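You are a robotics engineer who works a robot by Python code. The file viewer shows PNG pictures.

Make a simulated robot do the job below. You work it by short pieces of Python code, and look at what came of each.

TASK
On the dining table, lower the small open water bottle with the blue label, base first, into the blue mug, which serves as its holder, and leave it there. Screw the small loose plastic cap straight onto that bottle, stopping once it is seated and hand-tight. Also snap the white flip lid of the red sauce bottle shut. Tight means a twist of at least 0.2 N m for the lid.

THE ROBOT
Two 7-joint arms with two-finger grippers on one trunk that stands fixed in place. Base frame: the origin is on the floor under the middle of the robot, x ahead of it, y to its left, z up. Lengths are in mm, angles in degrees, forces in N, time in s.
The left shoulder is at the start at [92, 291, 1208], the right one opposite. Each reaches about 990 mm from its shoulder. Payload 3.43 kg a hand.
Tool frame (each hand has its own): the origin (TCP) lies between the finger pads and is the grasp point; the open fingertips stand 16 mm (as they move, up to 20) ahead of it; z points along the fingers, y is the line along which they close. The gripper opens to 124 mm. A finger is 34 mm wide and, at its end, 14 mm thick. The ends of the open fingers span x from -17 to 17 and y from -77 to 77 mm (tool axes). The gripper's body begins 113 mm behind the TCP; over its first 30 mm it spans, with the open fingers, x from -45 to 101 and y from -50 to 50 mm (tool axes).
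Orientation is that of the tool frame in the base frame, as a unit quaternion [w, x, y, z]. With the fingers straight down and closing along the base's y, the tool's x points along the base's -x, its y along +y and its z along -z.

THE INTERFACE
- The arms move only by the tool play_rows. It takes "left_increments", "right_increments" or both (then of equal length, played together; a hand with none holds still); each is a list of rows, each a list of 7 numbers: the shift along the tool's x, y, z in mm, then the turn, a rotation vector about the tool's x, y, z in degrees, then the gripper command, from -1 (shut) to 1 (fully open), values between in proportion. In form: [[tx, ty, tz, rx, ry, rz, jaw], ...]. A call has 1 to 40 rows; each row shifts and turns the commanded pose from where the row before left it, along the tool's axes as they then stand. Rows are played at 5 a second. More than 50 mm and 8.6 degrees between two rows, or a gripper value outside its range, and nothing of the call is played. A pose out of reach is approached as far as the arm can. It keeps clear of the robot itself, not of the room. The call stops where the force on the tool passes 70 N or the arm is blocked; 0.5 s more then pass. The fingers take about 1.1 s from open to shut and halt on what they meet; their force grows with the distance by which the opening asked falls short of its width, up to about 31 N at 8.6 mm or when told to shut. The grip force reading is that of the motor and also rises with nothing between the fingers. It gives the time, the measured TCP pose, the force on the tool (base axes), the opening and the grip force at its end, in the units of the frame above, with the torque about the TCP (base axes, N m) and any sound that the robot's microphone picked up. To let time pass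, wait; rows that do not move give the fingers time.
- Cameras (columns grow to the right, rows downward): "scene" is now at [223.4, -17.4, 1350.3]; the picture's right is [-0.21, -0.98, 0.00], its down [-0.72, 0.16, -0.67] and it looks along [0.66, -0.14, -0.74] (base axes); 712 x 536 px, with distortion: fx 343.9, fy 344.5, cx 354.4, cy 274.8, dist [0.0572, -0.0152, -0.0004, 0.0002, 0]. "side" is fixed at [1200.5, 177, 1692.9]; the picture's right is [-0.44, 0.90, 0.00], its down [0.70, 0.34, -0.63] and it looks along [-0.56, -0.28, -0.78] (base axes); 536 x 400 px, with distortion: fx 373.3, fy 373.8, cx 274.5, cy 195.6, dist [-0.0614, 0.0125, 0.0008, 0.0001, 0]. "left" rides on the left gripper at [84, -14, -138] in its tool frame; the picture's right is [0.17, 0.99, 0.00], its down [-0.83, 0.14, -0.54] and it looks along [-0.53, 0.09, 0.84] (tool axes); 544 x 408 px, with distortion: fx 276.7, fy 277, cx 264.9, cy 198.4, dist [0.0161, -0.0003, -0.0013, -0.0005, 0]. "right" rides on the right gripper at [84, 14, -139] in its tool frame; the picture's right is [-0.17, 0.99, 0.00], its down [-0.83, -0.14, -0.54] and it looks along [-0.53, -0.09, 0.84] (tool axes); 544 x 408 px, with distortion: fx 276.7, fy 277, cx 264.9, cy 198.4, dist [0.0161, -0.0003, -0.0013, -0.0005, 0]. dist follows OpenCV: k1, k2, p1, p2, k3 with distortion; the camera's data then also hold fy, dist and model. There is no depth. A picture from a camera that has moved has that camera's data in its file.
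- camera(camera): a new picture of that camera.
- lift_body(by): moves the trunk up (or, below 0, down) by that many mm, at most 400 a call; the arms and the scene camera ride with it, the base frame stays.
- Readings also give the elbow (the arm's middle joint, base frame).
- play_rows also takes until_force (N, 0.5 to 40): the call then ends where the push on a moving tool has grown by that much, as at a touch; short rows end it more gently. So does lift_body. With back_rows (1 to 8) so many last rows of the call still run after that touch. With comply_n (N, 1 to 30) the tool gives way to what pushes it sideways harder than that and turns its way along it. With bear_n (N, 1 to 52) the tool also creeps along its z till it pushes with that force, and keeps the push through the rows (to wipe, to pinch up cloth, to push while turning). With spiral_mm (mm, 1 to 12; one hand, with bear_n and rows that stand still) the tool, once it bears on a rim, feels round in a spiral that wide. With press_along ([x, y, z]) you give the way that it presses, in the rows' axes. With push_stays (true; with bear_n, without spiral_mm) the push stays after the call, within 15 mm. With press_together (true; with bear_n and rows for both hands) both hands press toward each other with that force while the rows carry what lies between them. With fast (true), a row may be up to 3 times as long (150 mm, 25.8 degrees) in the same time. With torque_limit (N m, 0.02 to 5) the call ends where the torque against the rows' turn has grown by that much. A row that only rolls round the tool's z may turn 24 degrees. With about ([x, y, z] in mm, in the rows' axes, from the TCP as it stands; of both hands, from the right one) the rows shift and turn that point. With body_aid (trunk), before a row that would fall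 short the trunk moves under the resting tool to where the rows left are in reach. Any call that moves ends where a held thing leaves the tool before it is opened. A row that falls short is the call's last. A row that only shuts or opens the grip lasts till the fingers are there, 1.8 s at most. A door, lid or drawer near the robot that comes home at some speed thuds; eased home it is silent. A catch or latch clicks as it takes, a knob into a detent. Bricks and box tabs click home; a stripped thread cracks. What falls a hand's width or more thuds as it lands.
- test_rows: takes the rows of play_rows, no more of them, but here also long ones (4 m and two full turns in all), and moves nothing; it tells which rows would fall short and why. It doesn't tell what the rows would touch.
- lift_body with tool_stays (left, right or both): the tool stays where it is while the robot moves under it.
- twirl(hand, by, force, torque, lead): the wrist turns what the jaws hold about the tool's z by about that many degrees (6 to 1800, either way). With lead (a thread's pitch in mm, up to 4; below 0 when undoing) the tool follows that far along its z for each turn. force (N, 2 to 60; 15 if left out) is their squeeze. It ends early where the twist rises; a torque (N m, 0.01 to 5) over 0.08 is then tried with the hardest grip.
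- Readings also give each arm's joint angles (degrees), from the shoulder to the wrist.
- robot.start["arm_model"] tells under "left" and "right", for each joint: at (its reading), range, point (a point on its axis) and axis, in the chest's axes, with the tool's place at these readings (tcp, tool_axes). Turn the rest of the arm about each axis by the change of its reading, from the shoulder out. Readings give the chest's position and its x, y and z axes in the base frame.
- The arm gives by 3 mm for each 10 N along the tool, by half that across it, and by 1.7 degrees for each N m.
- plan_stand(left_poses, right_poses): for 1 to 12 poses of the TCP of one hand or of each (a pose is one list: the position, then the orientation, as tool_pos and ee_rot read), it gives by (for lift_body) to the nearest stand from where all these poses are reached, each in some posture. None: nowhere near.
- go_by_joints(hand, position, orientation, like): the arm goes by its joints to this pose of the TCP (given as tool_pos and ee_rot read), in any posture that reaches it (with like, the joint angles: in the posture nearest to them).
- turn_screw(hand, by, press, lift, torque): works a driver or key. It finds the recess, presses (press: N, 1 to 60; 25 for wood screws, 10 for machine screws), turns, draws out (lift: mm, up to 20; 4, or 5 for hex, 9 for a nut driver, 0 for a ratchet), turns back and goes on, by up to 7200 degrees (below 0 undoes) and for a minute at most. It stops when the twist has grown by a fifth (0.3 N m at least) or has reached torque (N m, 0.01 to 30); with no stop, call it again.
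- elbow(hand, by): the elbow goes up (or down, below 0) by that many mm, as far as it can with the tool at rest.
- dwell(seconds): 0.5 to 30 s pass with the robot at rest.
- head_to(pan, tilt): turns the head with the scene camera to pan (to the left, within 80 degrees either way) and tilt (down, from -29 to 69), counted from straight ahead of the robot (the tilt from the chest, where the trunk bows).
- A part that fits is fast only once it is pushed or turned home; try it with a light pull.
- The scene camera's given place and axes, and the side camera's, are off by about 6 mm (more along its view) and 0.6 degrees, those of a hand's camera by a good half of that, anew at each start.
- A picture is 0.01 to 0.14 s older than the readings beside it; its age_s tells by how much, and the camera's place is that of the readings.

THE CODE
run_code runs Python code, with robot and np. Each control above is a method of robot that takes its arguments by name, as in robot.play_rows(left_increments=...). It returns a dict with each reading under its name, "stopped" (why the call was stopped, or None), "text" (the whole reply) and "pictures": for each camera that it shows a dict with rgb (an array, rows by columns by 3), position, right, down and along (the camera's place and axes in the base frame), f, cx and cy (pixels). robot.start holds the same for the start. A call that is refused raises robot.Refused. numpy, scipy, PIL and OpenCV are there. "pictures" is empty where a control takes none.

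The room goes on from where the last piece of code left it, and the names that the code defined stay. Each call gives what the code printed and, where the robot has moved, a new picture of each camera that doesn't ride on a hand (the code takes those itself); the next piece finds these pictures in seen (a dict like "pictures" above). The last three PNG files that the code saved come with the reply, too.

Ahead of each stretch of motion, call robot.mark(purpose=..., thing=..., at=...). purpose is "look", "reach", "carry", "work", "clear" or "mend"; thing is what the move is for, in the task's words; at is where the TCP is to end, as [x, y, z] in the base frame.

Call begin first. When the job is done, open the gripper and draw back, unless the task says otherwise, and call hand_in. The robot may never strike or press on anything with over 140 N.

Request:
begin()

```text
The code runs in /workdir/runs/start0.
clock: 0.0
left_tool_pos: [597.6, 170.6, 1144.4]
left_ee_rot: [0.0, -0.001, 1.0, -0.001]
left_force: [-0.1, 0.3, 0.0]
left_ft_torque: [0.02, -0.02, 0.01]
left_finger_gap: 124.1
left_grasp_force: 0.1
left_joint angles: [164.8, 15.3, -115.0, 83.8, -83.7, 41.2, 151.7]
left_elbow: [381.7, 360.9, 1452.3]
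right_tool_pos: [592.8, -385.0, 1102.6]
right_ee_rot: [0.0, 0.0, 1.0, 0.0]
right_force: [-0.3, -0.8, -0.7]
right_ft_torque: [0.01, 0.01, -0.01]
right_finger_gap: 123.9
right_grasp_force: 0.0
right_joint angles: [-5.5, 146.7, 39.2, 92.5, -71.9, 40.2, 136.5]
right_elbow: [318.2, -484.5, 1452.8]
trunk travel left (down, up): [-361.0, 229.0]
chest position: [75.4, 0.1, 1219.6]
chest axes: [[0.8404, 0.0, -0.542], [0.0, 1.0, 0.0], [0.542, 0.0, 0.8404]]
head pan, tilt: [-12.2, 47.6]
at 0 s; pictures: scene, side
```

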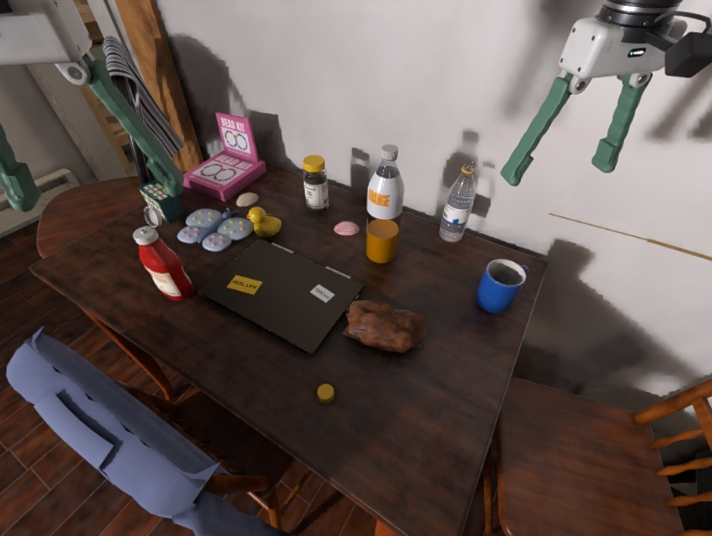

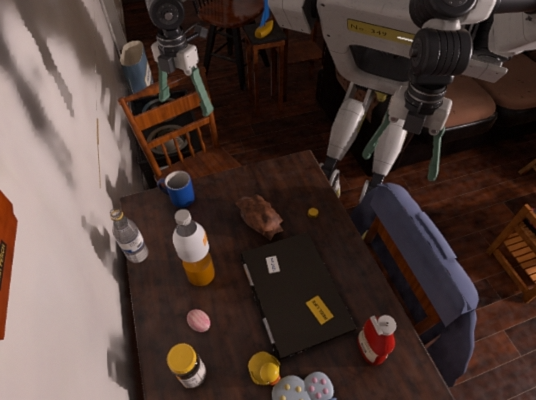

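```python
import numpy as np, cv2, json
from PIL import Image
print(robot.start.keys())
for k,v in robot.start.items():
    if k not in('pictures','text'): print(k,v)
P={}
for c in ['scene','side','left','right']:
    r=robot.camera(camera=c)
    p=r['pictures'][c]
    P[c]=p
    print(c,{k:v for k,v in p.items() if k!='rgb'})
Image.fromarray(P['left']['rgb']).resize((1088,816),Image.LANCZOS).save('l.png')
Image.fromarray(P['right']['rgb']).resize((1088,816),Image.LANCZOS).save('r.png')
Image.fromarray(P['scene']['rgb']).resize((1424,1072),Image.LANCZOS).save('s.png')
```

```text
dict_keys(['stopped', 'text', 'clock', 'left_tool_pos', 'left_ee_rot', 'left_force', 'left_ft_torque', 'left_finger_gap', 'left_grasp_force', 'left_joint angles', 'left_elbow', 'right_tool_pos', 'right_ee_rot', 'right_force', 'right_ft_torque', 'right_finger_gap', 'right_grasp_force', 'right_joint angles', 'right_elbow', 'trunk travel left (down, up)', 'chest position', 'chest axes', 'head pan, tilt', 'pictures', 'arm_model'])
stopped None
clock 0.0
left_tool_pos [597.6, 170.6, 1144.4]
left_ee_rot [0.0, -0.001, 1.0, -0.001]
left_force [-0.1, 0.3, 0.0]
left_ft_torque [0.02, -0.02, 0.01]
left_finger_gap 124.1
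left_grasp_force 0.1
left_joint angles [164.8, 15.3, -115.0, 83.8, -83.7, 41.2, 151.7]
left_elbow [381.7, 360.9, 1452.3]
right_tool_pos [592.8, -385.0, 1102.6]
right_ee_rot [0.0, 0.0, 1.0, 0.0]
right_force [-0.3, -0.8, -0.7]
right_ft_torque [0.01, 0.01, -0.01]
right_finger_gap 123.9
right_grasp_force 0.0
right_joint angles [-5.5, 146.7, 39.2, 92.5, -71.9, 40.2, 136.5]
right_elbow [318.2, -484.5, 1452.8]
trunk travel left (down, up) [-361.0, 229.0]
chest position [75.4, 0.1, 1219.6]
chest axes [[0.8404, 0.0, -0.542], [0.0, 1.0, 0.0], [0.542, 0.0, 0.8404]]
head pan, tilt [-12.2, 47.6]
arm_model {'left': {'at': [164.81, 15.33, -115.01, 83.78, -83.65, 41.15, 151.66], 'range': [[-66.0, 170.0], [-23.0, 147.0], [-147.0, 147.0], [2.0, 144.0], [-84.0, 84.0], [-115.0, 115.0], [-172.0, 172.0]], 'point': [[20.0, 216.1, 0.0], [20.0, 291.0, 0.0], [49.2, 321.5, 107.4], [132.3, 364.6, 362.0], [275.0, 145.1, 451.9], [346.8, 170.2, 426.4], [376.6, 170.2, 380.1]], 'axis': [[0.0, -1.0, 0.0], [-0.9651, 0.0, 0.262], [-0.2526, -0.2643, -0.9308], [0.8453, 0.4078, -0.3453], [-0.2002, -0.3574, -0.9122], [-0.3989, 0.8801, -0.2573], [-0.5421, 0.0, 0.8403]], 'slides': [False, False, False, False, False, False, False], 'tcp': [479.6, 170.2, 220.5], 'tool_axes': [[-0.8403, 0.0, -0.5421], [0.0, 1.0, 0.0], [0.5421, 0.0, -0.8403]]}, 'right': {'at': [-5.51, 146.68, 39.17, 92.53, -71.87, 40.21, 136.53], 'range': [[-66.0, 170.0], [-23.0, 147.0], [-147.0, 147.0], [2.0, 144.0], [-84.0, 84.0], [-115.0, 115.0], [-172.0, 172.0]], 'point': [[20.0, -216.0, 0.0], [20.0, -291.0, 0.0], [29.3, -354.4, 96.0], [76.7, -485.4, 328.8], [300.5, -350.6, 420.1], [365.4, -386.3, 389.0], [395.2, -386.3, 342.8]], 'axis': [[0.0, -1.0, 0.0], [-0.9954, 0.0, 0.096], [0.0802, -0.5494, 0.8317], [-0.5879, 0.6478, 0.4846], [0.1157, -0.5255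, 0.8429], [0.578, 0.7258, 0.3731], [0.5422, 0.0002, -0.8402]], 'slides': [False, False, False, False, False, False, False], 'tcp': [498.2, -386.2, 183.2], 'tool_axes': [[-0.8402, 0.0001, -0.5422], [0.0, 1.0, 0.0002], [0.5422, 0.0002, -0.8402]]}}
scene {'position': array([ 223.4,  -17.4, 1350.3]), 'right': array([-0.2105, -0.9776,  0.    ]), 'down': array([-0.7222,  0.1555, -0.674 ]), 'along': array([ 0.6589, -0.1419, -0.7387]), 'f': 343.9, 'cx': 354.4, 'cy': 274.8, 'fy': 344.5, 'dist': array([ 0.0572, -0.0152, -0.0004,  0.0002,  0.    ]), 'model': 'radial', 'age_s': 0.031}
side {'position': array([1200.5,  177. , 1692.9]), 'right': array([-0.444,  0.896,  0.   ]), 'down': array([ 0.6958,  0.3447, -0.6301]), 'along': array([-0.5646, -0.2797, -0.7765]), 'f': 373.3, 'cx': 274.5, 'cy': 195.6, 'fy': 373.8, 'dist': array([-0.0614,  0.0125,  0.0008,  0.0001,  0.    ]), 'model': 'radial', 'age_s': 0.093}
left {'position': array([ 515.2,  156.8, 1281.6]), 'right': array([-1.657e-01,  9.862e-01, -9.000e-04]), 'down': array([0.8297, 0.1399, 0.5404]), 'along': array([ 0.5331,  0.0888, -0.8414]), 'f': 276.7, 'cx': 264.9, 'cy': 198.4, 'fy': 277.0, 'dist': array([ 0.0161, -0.0003, -0.0013, -0.0005,  0.    ]), 'model': 'radial', 'age_s': 0.032}
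right {'position': array([ 508.8, -370.8, 1239. ]), 'right': array([ 1.660e-01,  9.862e-01, -8.000e-04]), 'down': array([ 0.8301, -0.1393,  0.5399]), 'along': array([ 0.5324, -0.0903, -0.8417]), 'f': 276.7, 'cx': 264.9, 'cy': 198.4, 'fy': 277.0, 'dist': array([ 0.0161, -0.0003, -0.0013, -0.0005,  0.    ]), 'model': 'radial', 'age_s': 0.038}
at 0 s; pictures: l.png, r.png, s.png
```

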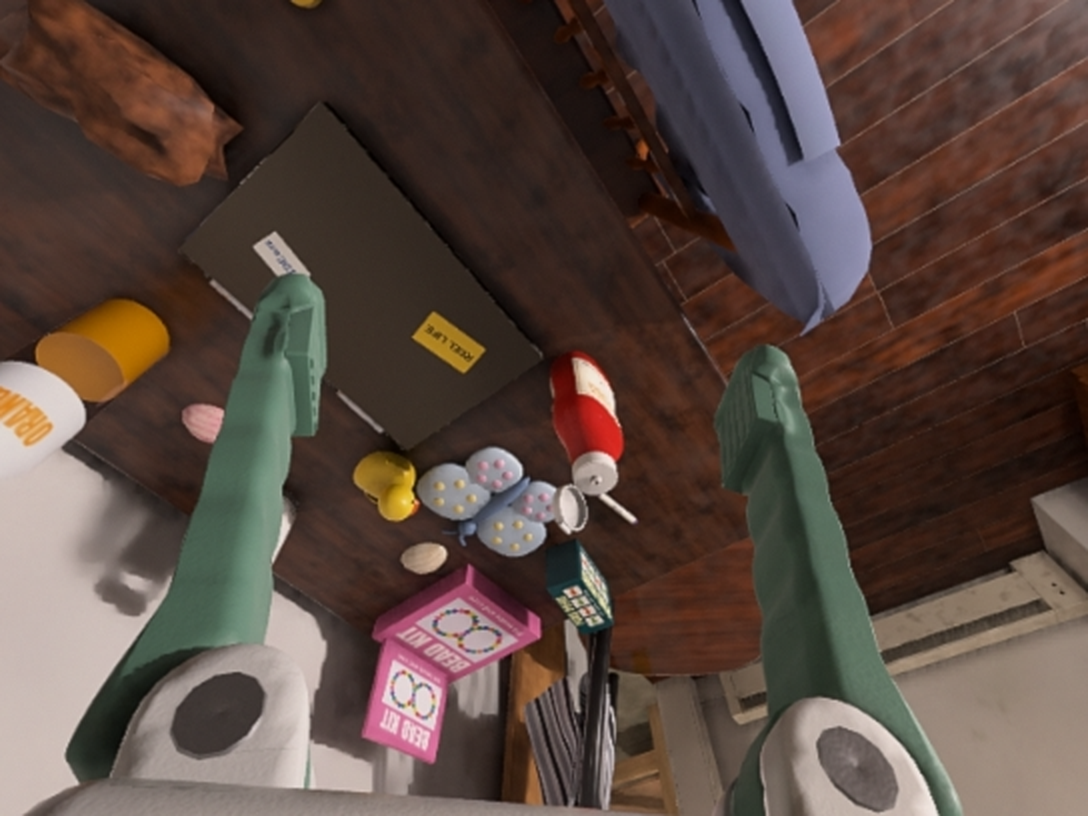

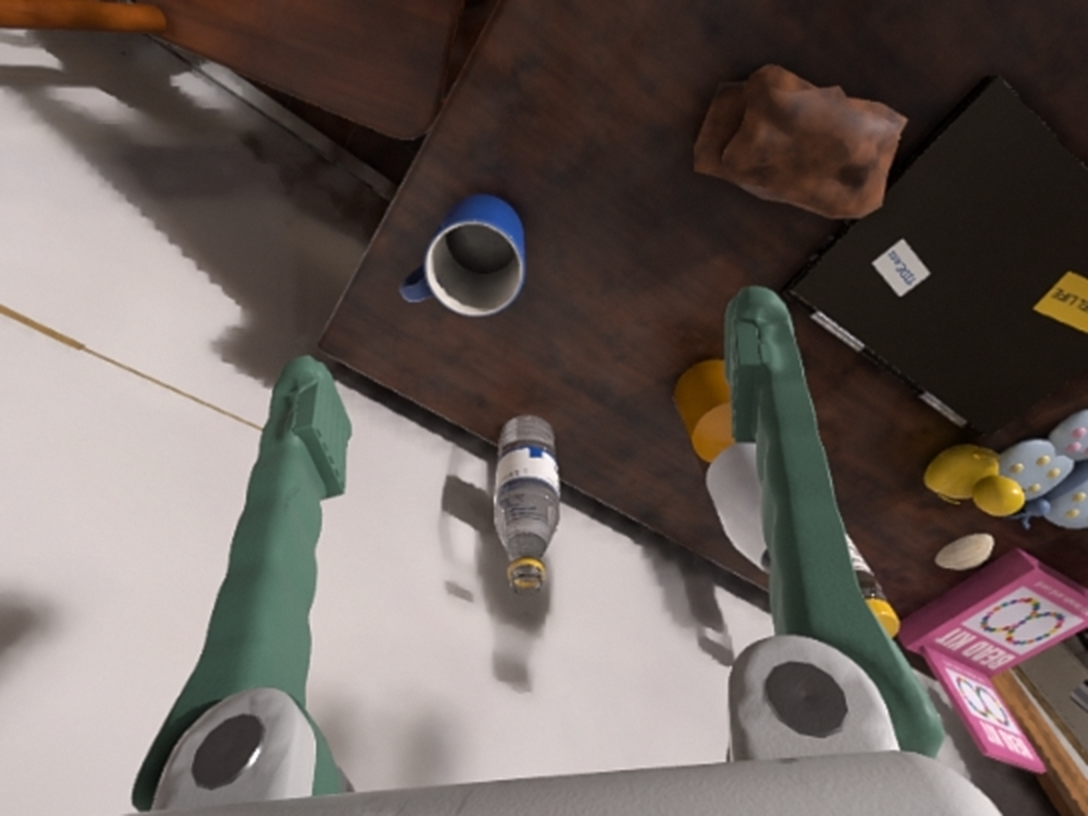

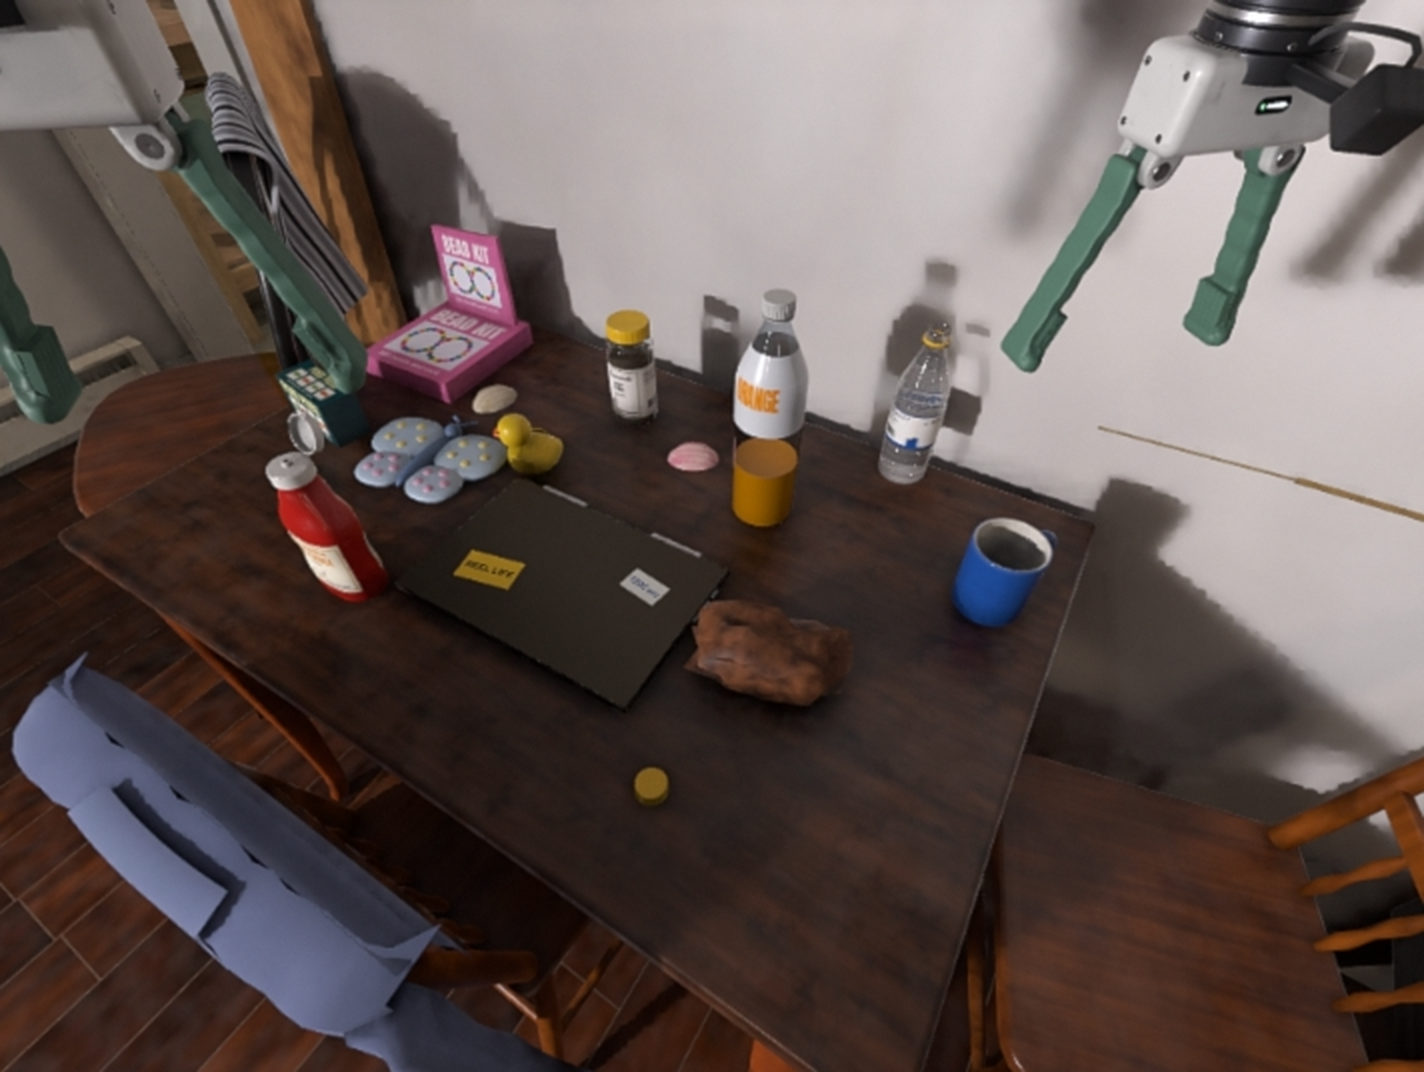

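```python
from scipy.spatial.transform import Rotation as Rot
from PIL import ImageDraw
def K(p): return np.array([[p['f'],0,p['cx']],[0,p.get('fy',p['f']),p['cy']],[0,0,1.]])
def Rc(p):
    M=np.array([p['right'],p['down'],p['along']],float)
    u,s,vt=np.linalg.svd(M); return u@vt
def ray(p,uv):
    n=cv2.undistortPoints(np.array([[uv]],float),K(p),np.array(p['dist'],float))[0,0]
    d=Rc(p).T@np.array([n[0],n[1],1.]); return np.array(p['position'],float),d/np.linalg.norm(d)
def proj(p,X):
    X=np.atleast_2d(np.array(X,float)); Xc=(X-p['position'])@Rc(p).T
    return cv2.projectPoints(Xc,np.zeros(3),np.zeros(3),K(p),np.array(p['dist'],float))[0][:,0]
def tri(*obs):
    A=np.zeros((3,3));b=np.zeros(3);rs=[]
    for p,uv in obs:
        o,d=ray(p,uv);M=np.eye(3)-np.outer(d,d);A+=M;b+=M@o;rs.append((o,M))
    X=np.linalg.solve(A,b)
    return X.round(1),[round(float(np.linalg.norm(M@(X-o))),1) for o,M in rs]
def onz(p,uv,z):
    o,d=ray(p,uv); return (o+d*(z-o[2])/d[2]).round(1)
def grab(c,n=6):
    ps=[robot.camera(camera=c)['pictures'][c] for i in range(n)]
    p=dict(ps[-1]); p['rgb']=np.mean([q['rgb'].astype(float) for q in ps],0).round().astype(np.uint8); return p
def crop(p,c,h,S=640,gamma=1.0,pts=None,lines=None,step=None):
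    u0,v0=int(round(c[0]-h)),int(round(c[1]-h)); s=S/(2*h)
    im=Image.fromarray((255*(p['rgb']/255.)**gamma).astype(np.uint8)).crop((u0,v0,u0+2*h,v0+2*h)).resize((S,S),Image.BICUBIC)
    d=ImageDraw.Draw(im); step=step or (10 if h<=50 else 20)
    f=lambda u,v:((u-u0+.5)*s,(v-v0+.5)*s)
    for u in range((u0//step+1)*step,u0+2*h,step):
        x=f(u,0)[0]; d.line([(x,0),(x,8)],fill=(0,255,0)); d.text((x-8,9),str(u),fill=(0,255,0))
    for v in range((v0//step+1)*step,v0+2*h,step):
        y=f(0,v)[1]; d.line([(0,y),(8,y)],fill=(0,255,0)); d.text((10,y-5),str(v),fill=(0,255,0))
    for u in range((u0//step+1)*step,u0+2*h,step):
        for v in range((v0//step+1)*step,v0+2*h,step):
            d.point([f(u,v)],fill=(0,255,0))
    if pts is not None:
        for u,v in pts:
            x,y=f(u,v); d.ellipse([x-1.2,y-1.2,x+1.2,y+1.2],fill=(0,255,255))
    if lines is not None:
        for L in lines: d.line([f(u,v) for u,v in L],fill=(0,255,255))
    return im
def sheet(ims,name,cols=None):
    cols=cols or len(ims); w,h=ims[0].size; rows=-(-len(ims)//cols)
    S=Image.new('RGB',(w*cols,h*rows))
    for i,im in enumerate(ims): S.paste(im,(i%cols*w,i//cols*h))
    S.save(name)
P={c:grab(c) for c in ['scene','side','left','right']}
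P0=P
sheet([crop(P['scene'],(457,202),48,gamma=.8),crop(P['side'],(128,235),36,gamma=.7),crop(P['right'],(263,252),52,gamma=.8)],'a.png')
sheet([crop(P['scene'],(160,255),56,gamma=.7),crop(P['side'],(378,338),36,gamma=.7),crop(P['left'],(295,225),56,gamma=.8)],'b.png')
sheet([crop(P['scene'],(502,285),40,gamma=.7),crop(P['side'],(178,188),30,gamma=.7),crop(P['right'],(235,128),44,gamma=.8)],'c.png')
```

```text
at 0 s; pictures: a.png, b.png, c.png
```

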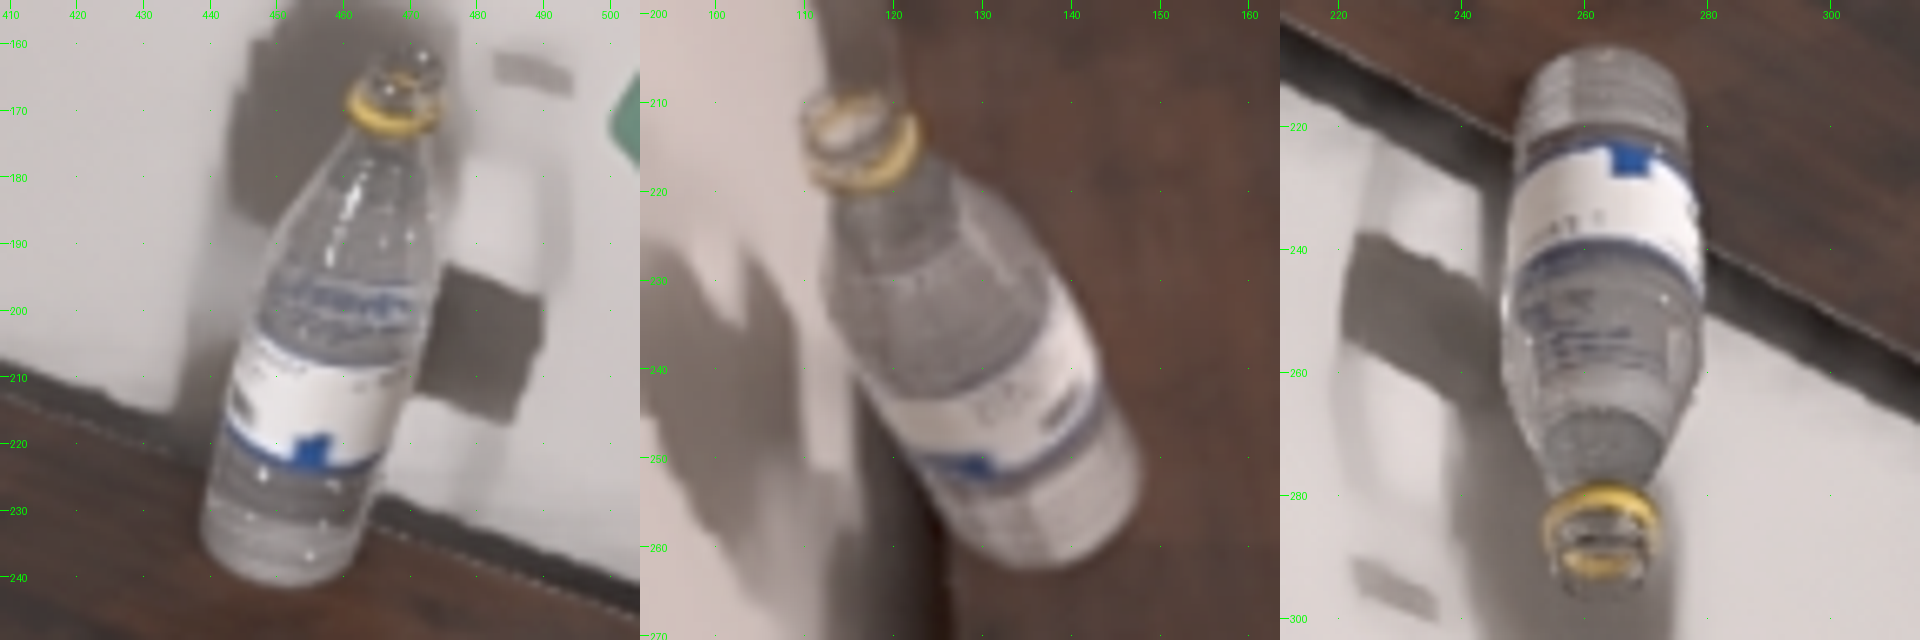

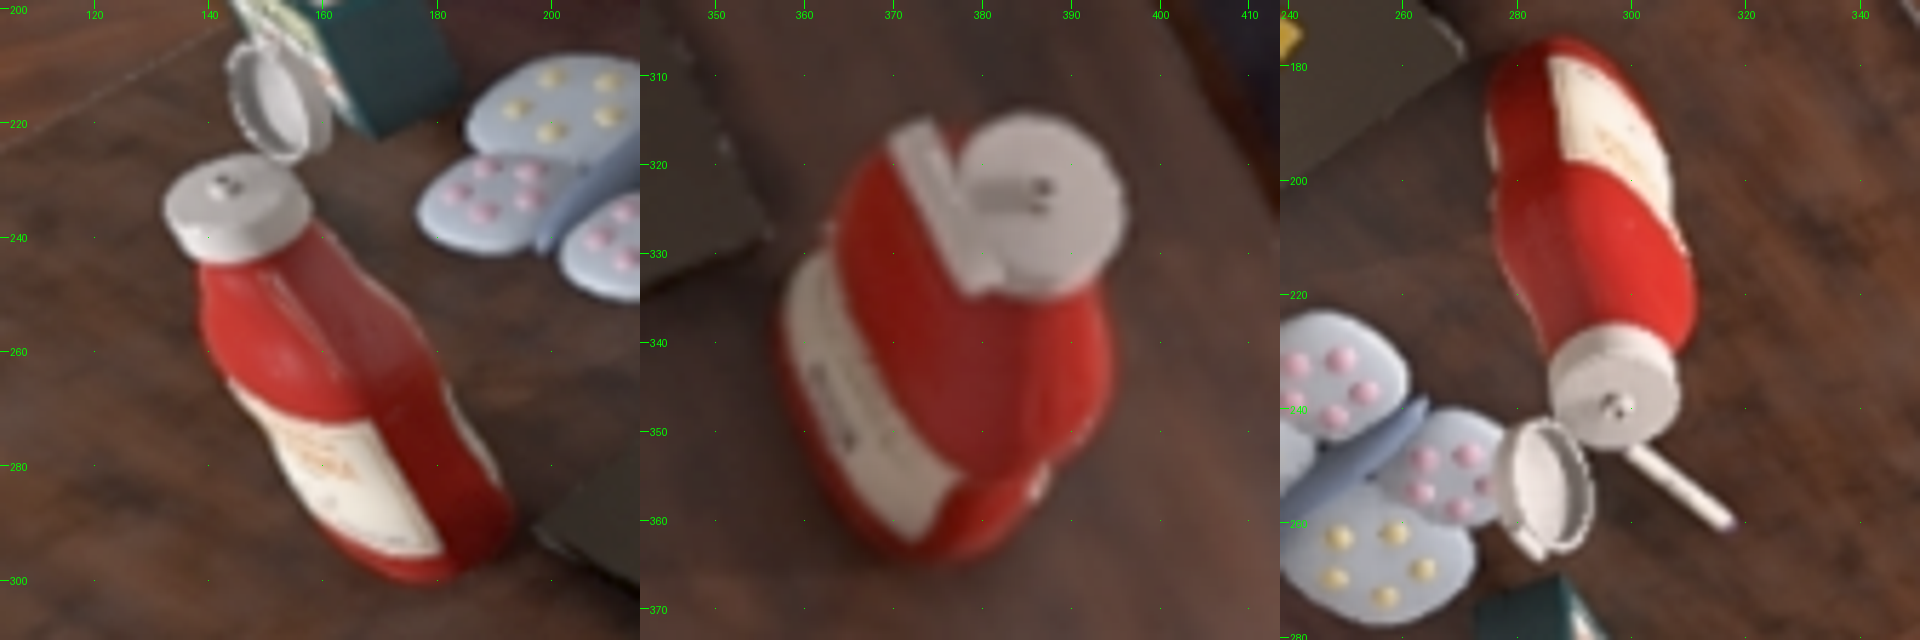

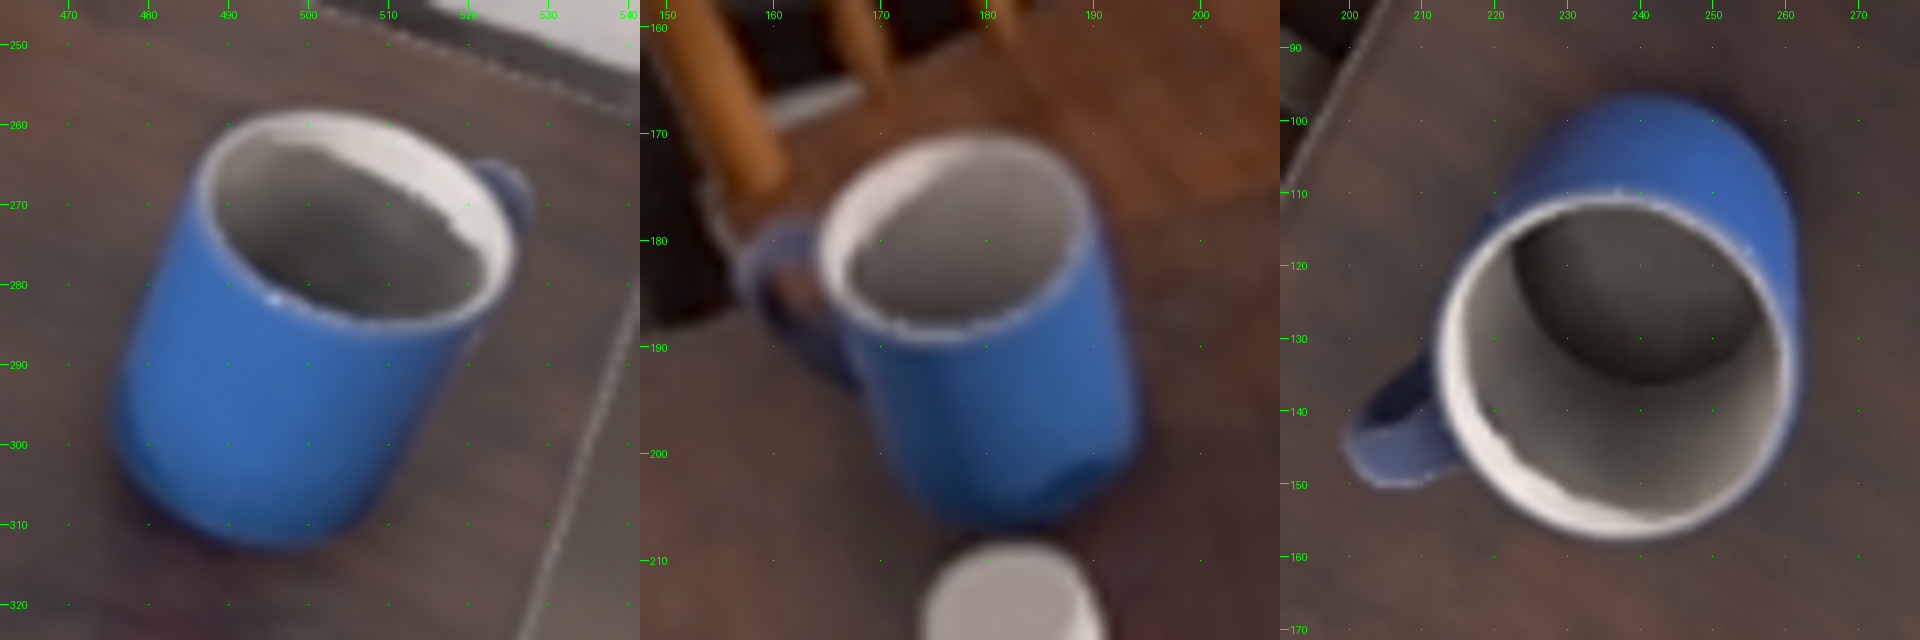

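```python
sheet([crop(P['scene'],(283,297),90,S=900,gamma=.6),crop(P['side'],(298,296),75,S=900,gamma=.5)],'a.png')
sheet([crop(P['left'],(180,135),100,S=900,gamma=.6),crop(P['right'],(460,130),100,S=900,gamma=.5)],'b.png')
sheet([crop(P['scene'],(326,393),16,gamma=.7,step=5),crop(P['side'],(313,212),12,gamma=.7,step=5),crop(P['left'],(153,10),16,gamma=.8,step=5)],'c.png')
print('ring',tri((P['scene'],(467.5,169.3)),(P['side'],(116.7,214.7)),(P['right'],(262.7,285.5))))
print('mug',tri((P['scene'],(505.8,272.2)),(P['side'],(177,180)),(P['right'],(236.7,133.7))))
print('nozzle',tri((P['scene'],(143,230.5)),(P['side'],(386.5,324.5)),(P['left'],(297.5,239.8))))
print('cap',tri((P['scene'],(326,392)),(P['side'],(313,212))))
```

```text
ring (array([ 879.7, -434.2,  921. ]), [7.1, 3.7, 4.1])
mug (array([ 645.6, -438.4,  815.5]), [5.5, 3.7, 4.2])
nozzle (array([834. , 272.2, 897.5]), [7.7, 5.5, 2.9])
cap (array([503.1, -26.6, 726.2]), [3.4, 3.4])
at 0 s; pictures: a.png, b.png, c.png
```

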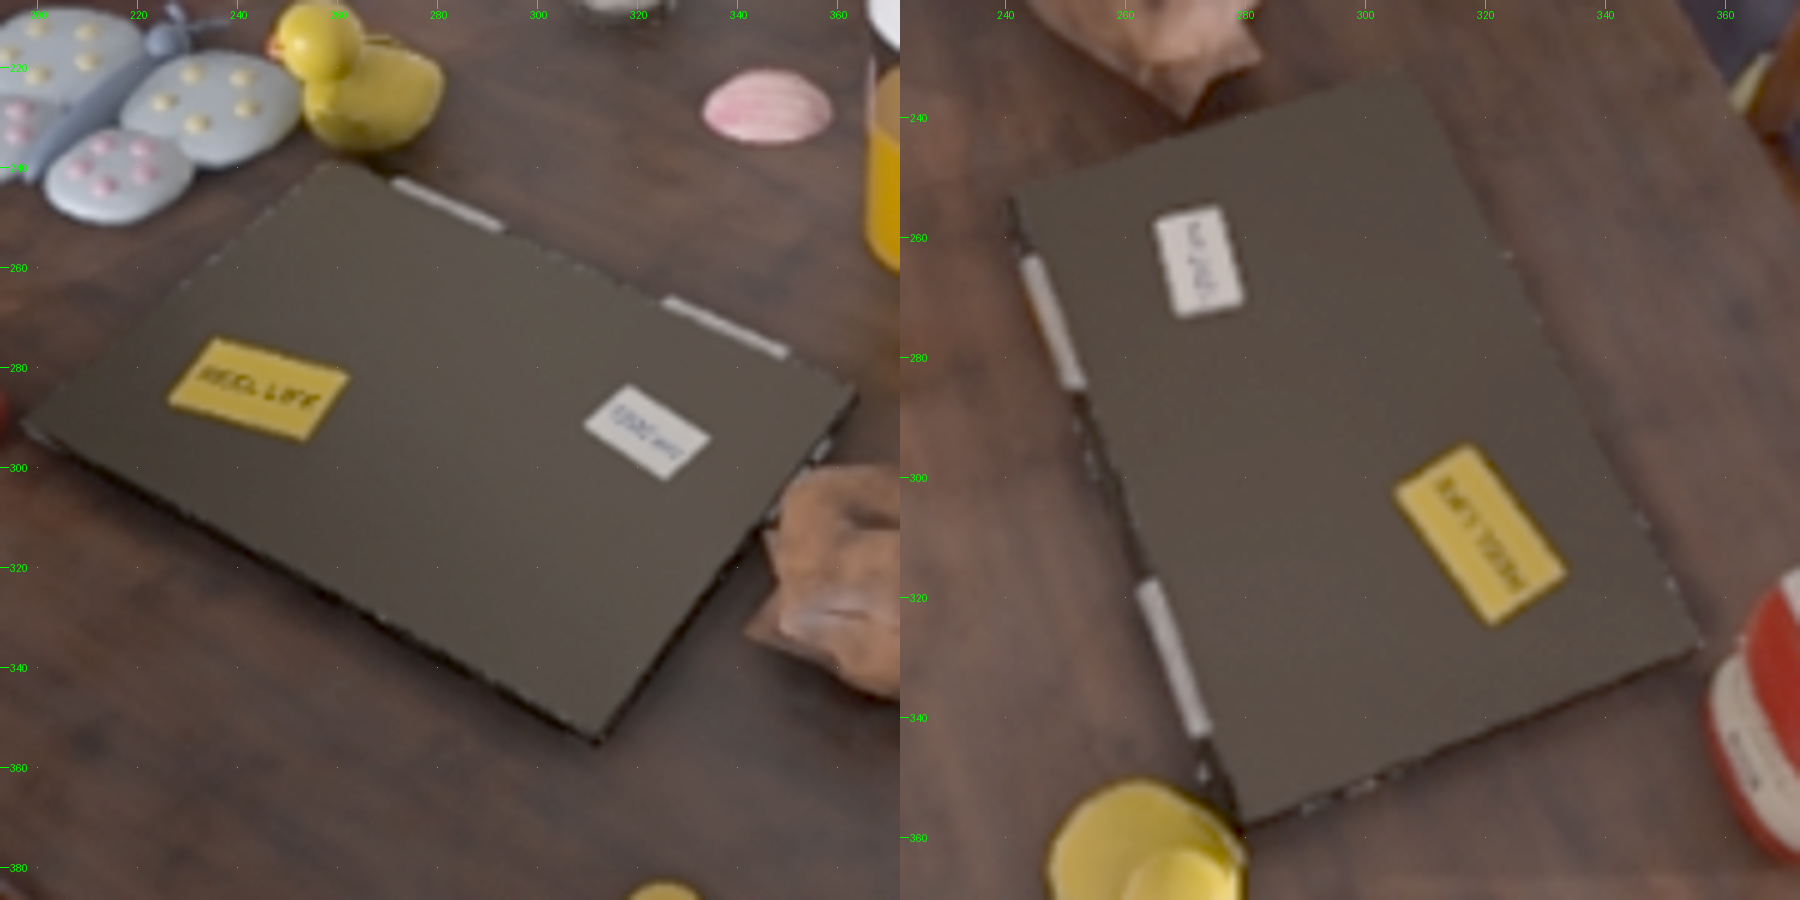

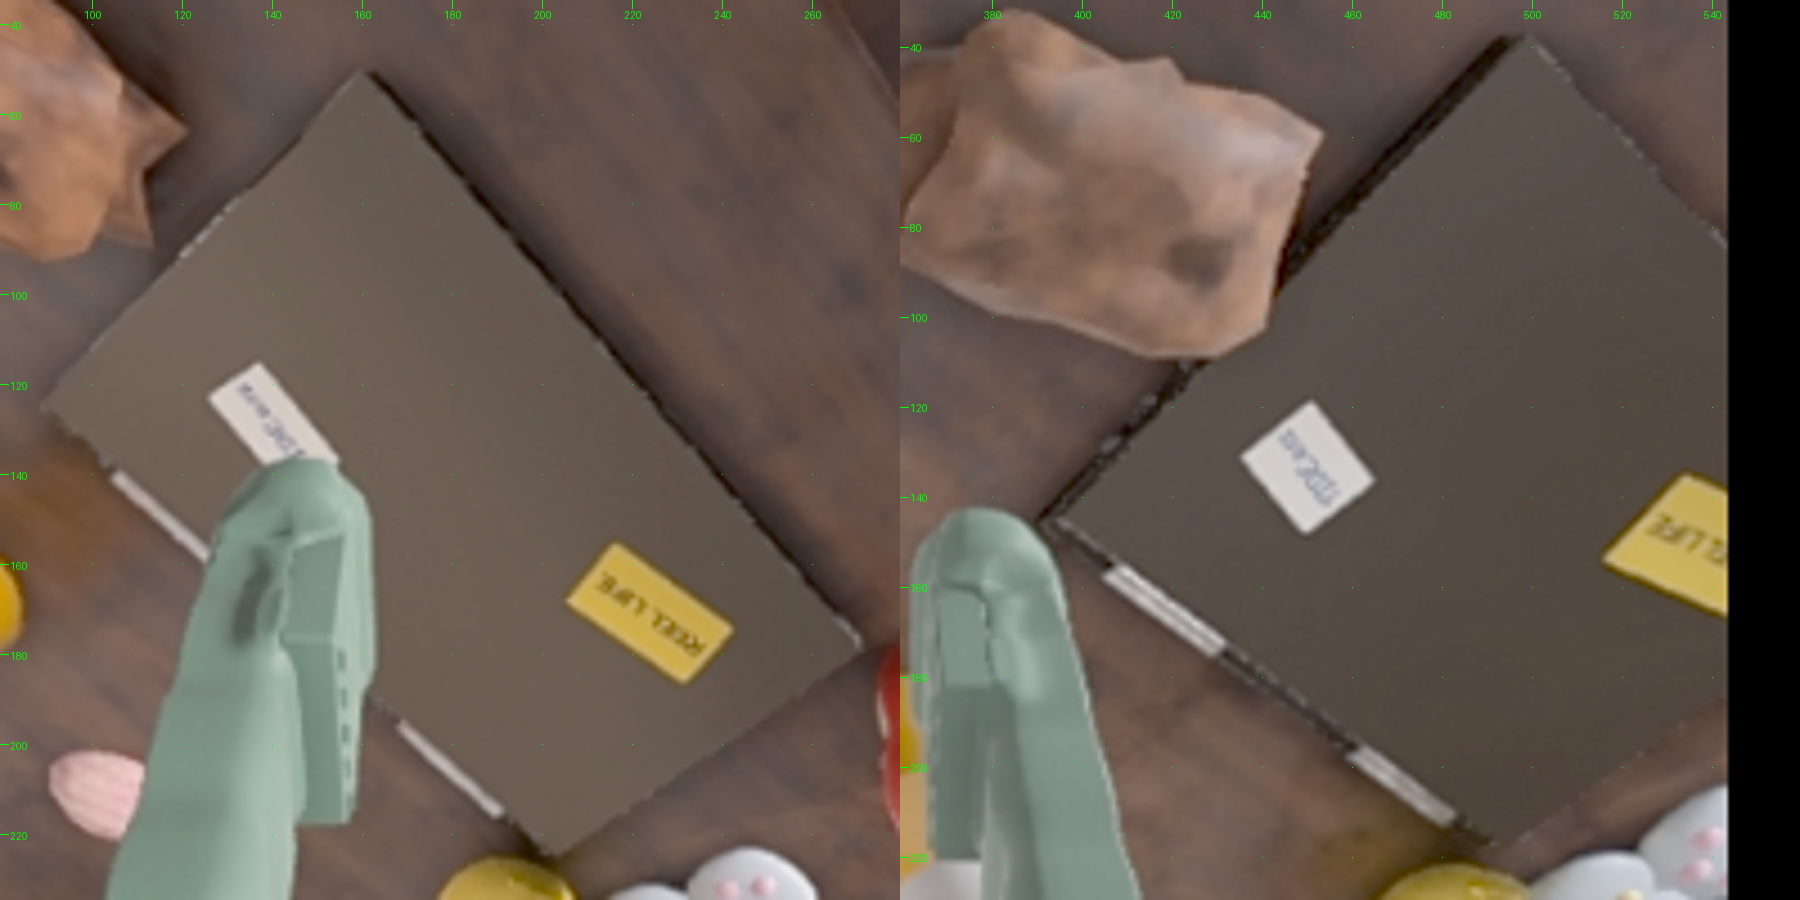

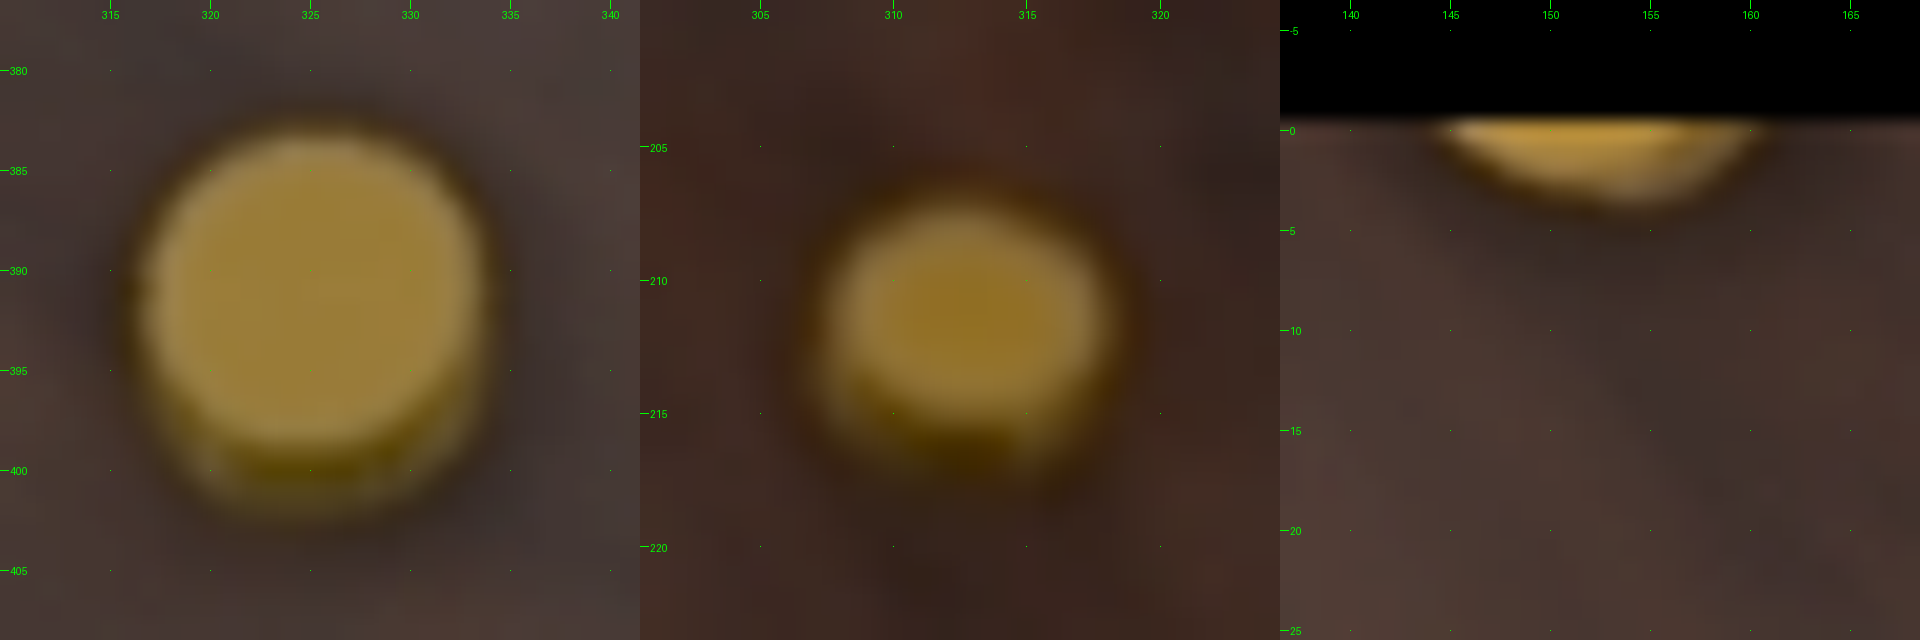

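```python
sheet([crop(P['scene'],(228,165),64,gamma=.7),crop(P['left'],(228,325),64,gamma=.7),crop(P['right'],(490,325),64,gamma=.7)],'a.png')
sheet([crop(P['scene'],(547,262),16,gamma=.6,step=5),crop(P['side'],(121,199),16,gamma=.6,step=5),crop(P['right'],(160,173),16,gamma=.6,step=5)],'b.png')
Image.fromarray((255*(P['side']['rgb']/255.)**.65).astype(np.uint8)).resize((1608,1200),Image.LANCZOS).save('c.png')
```

```text
at 0 s; pictures: a.png, b.png, c.png
```

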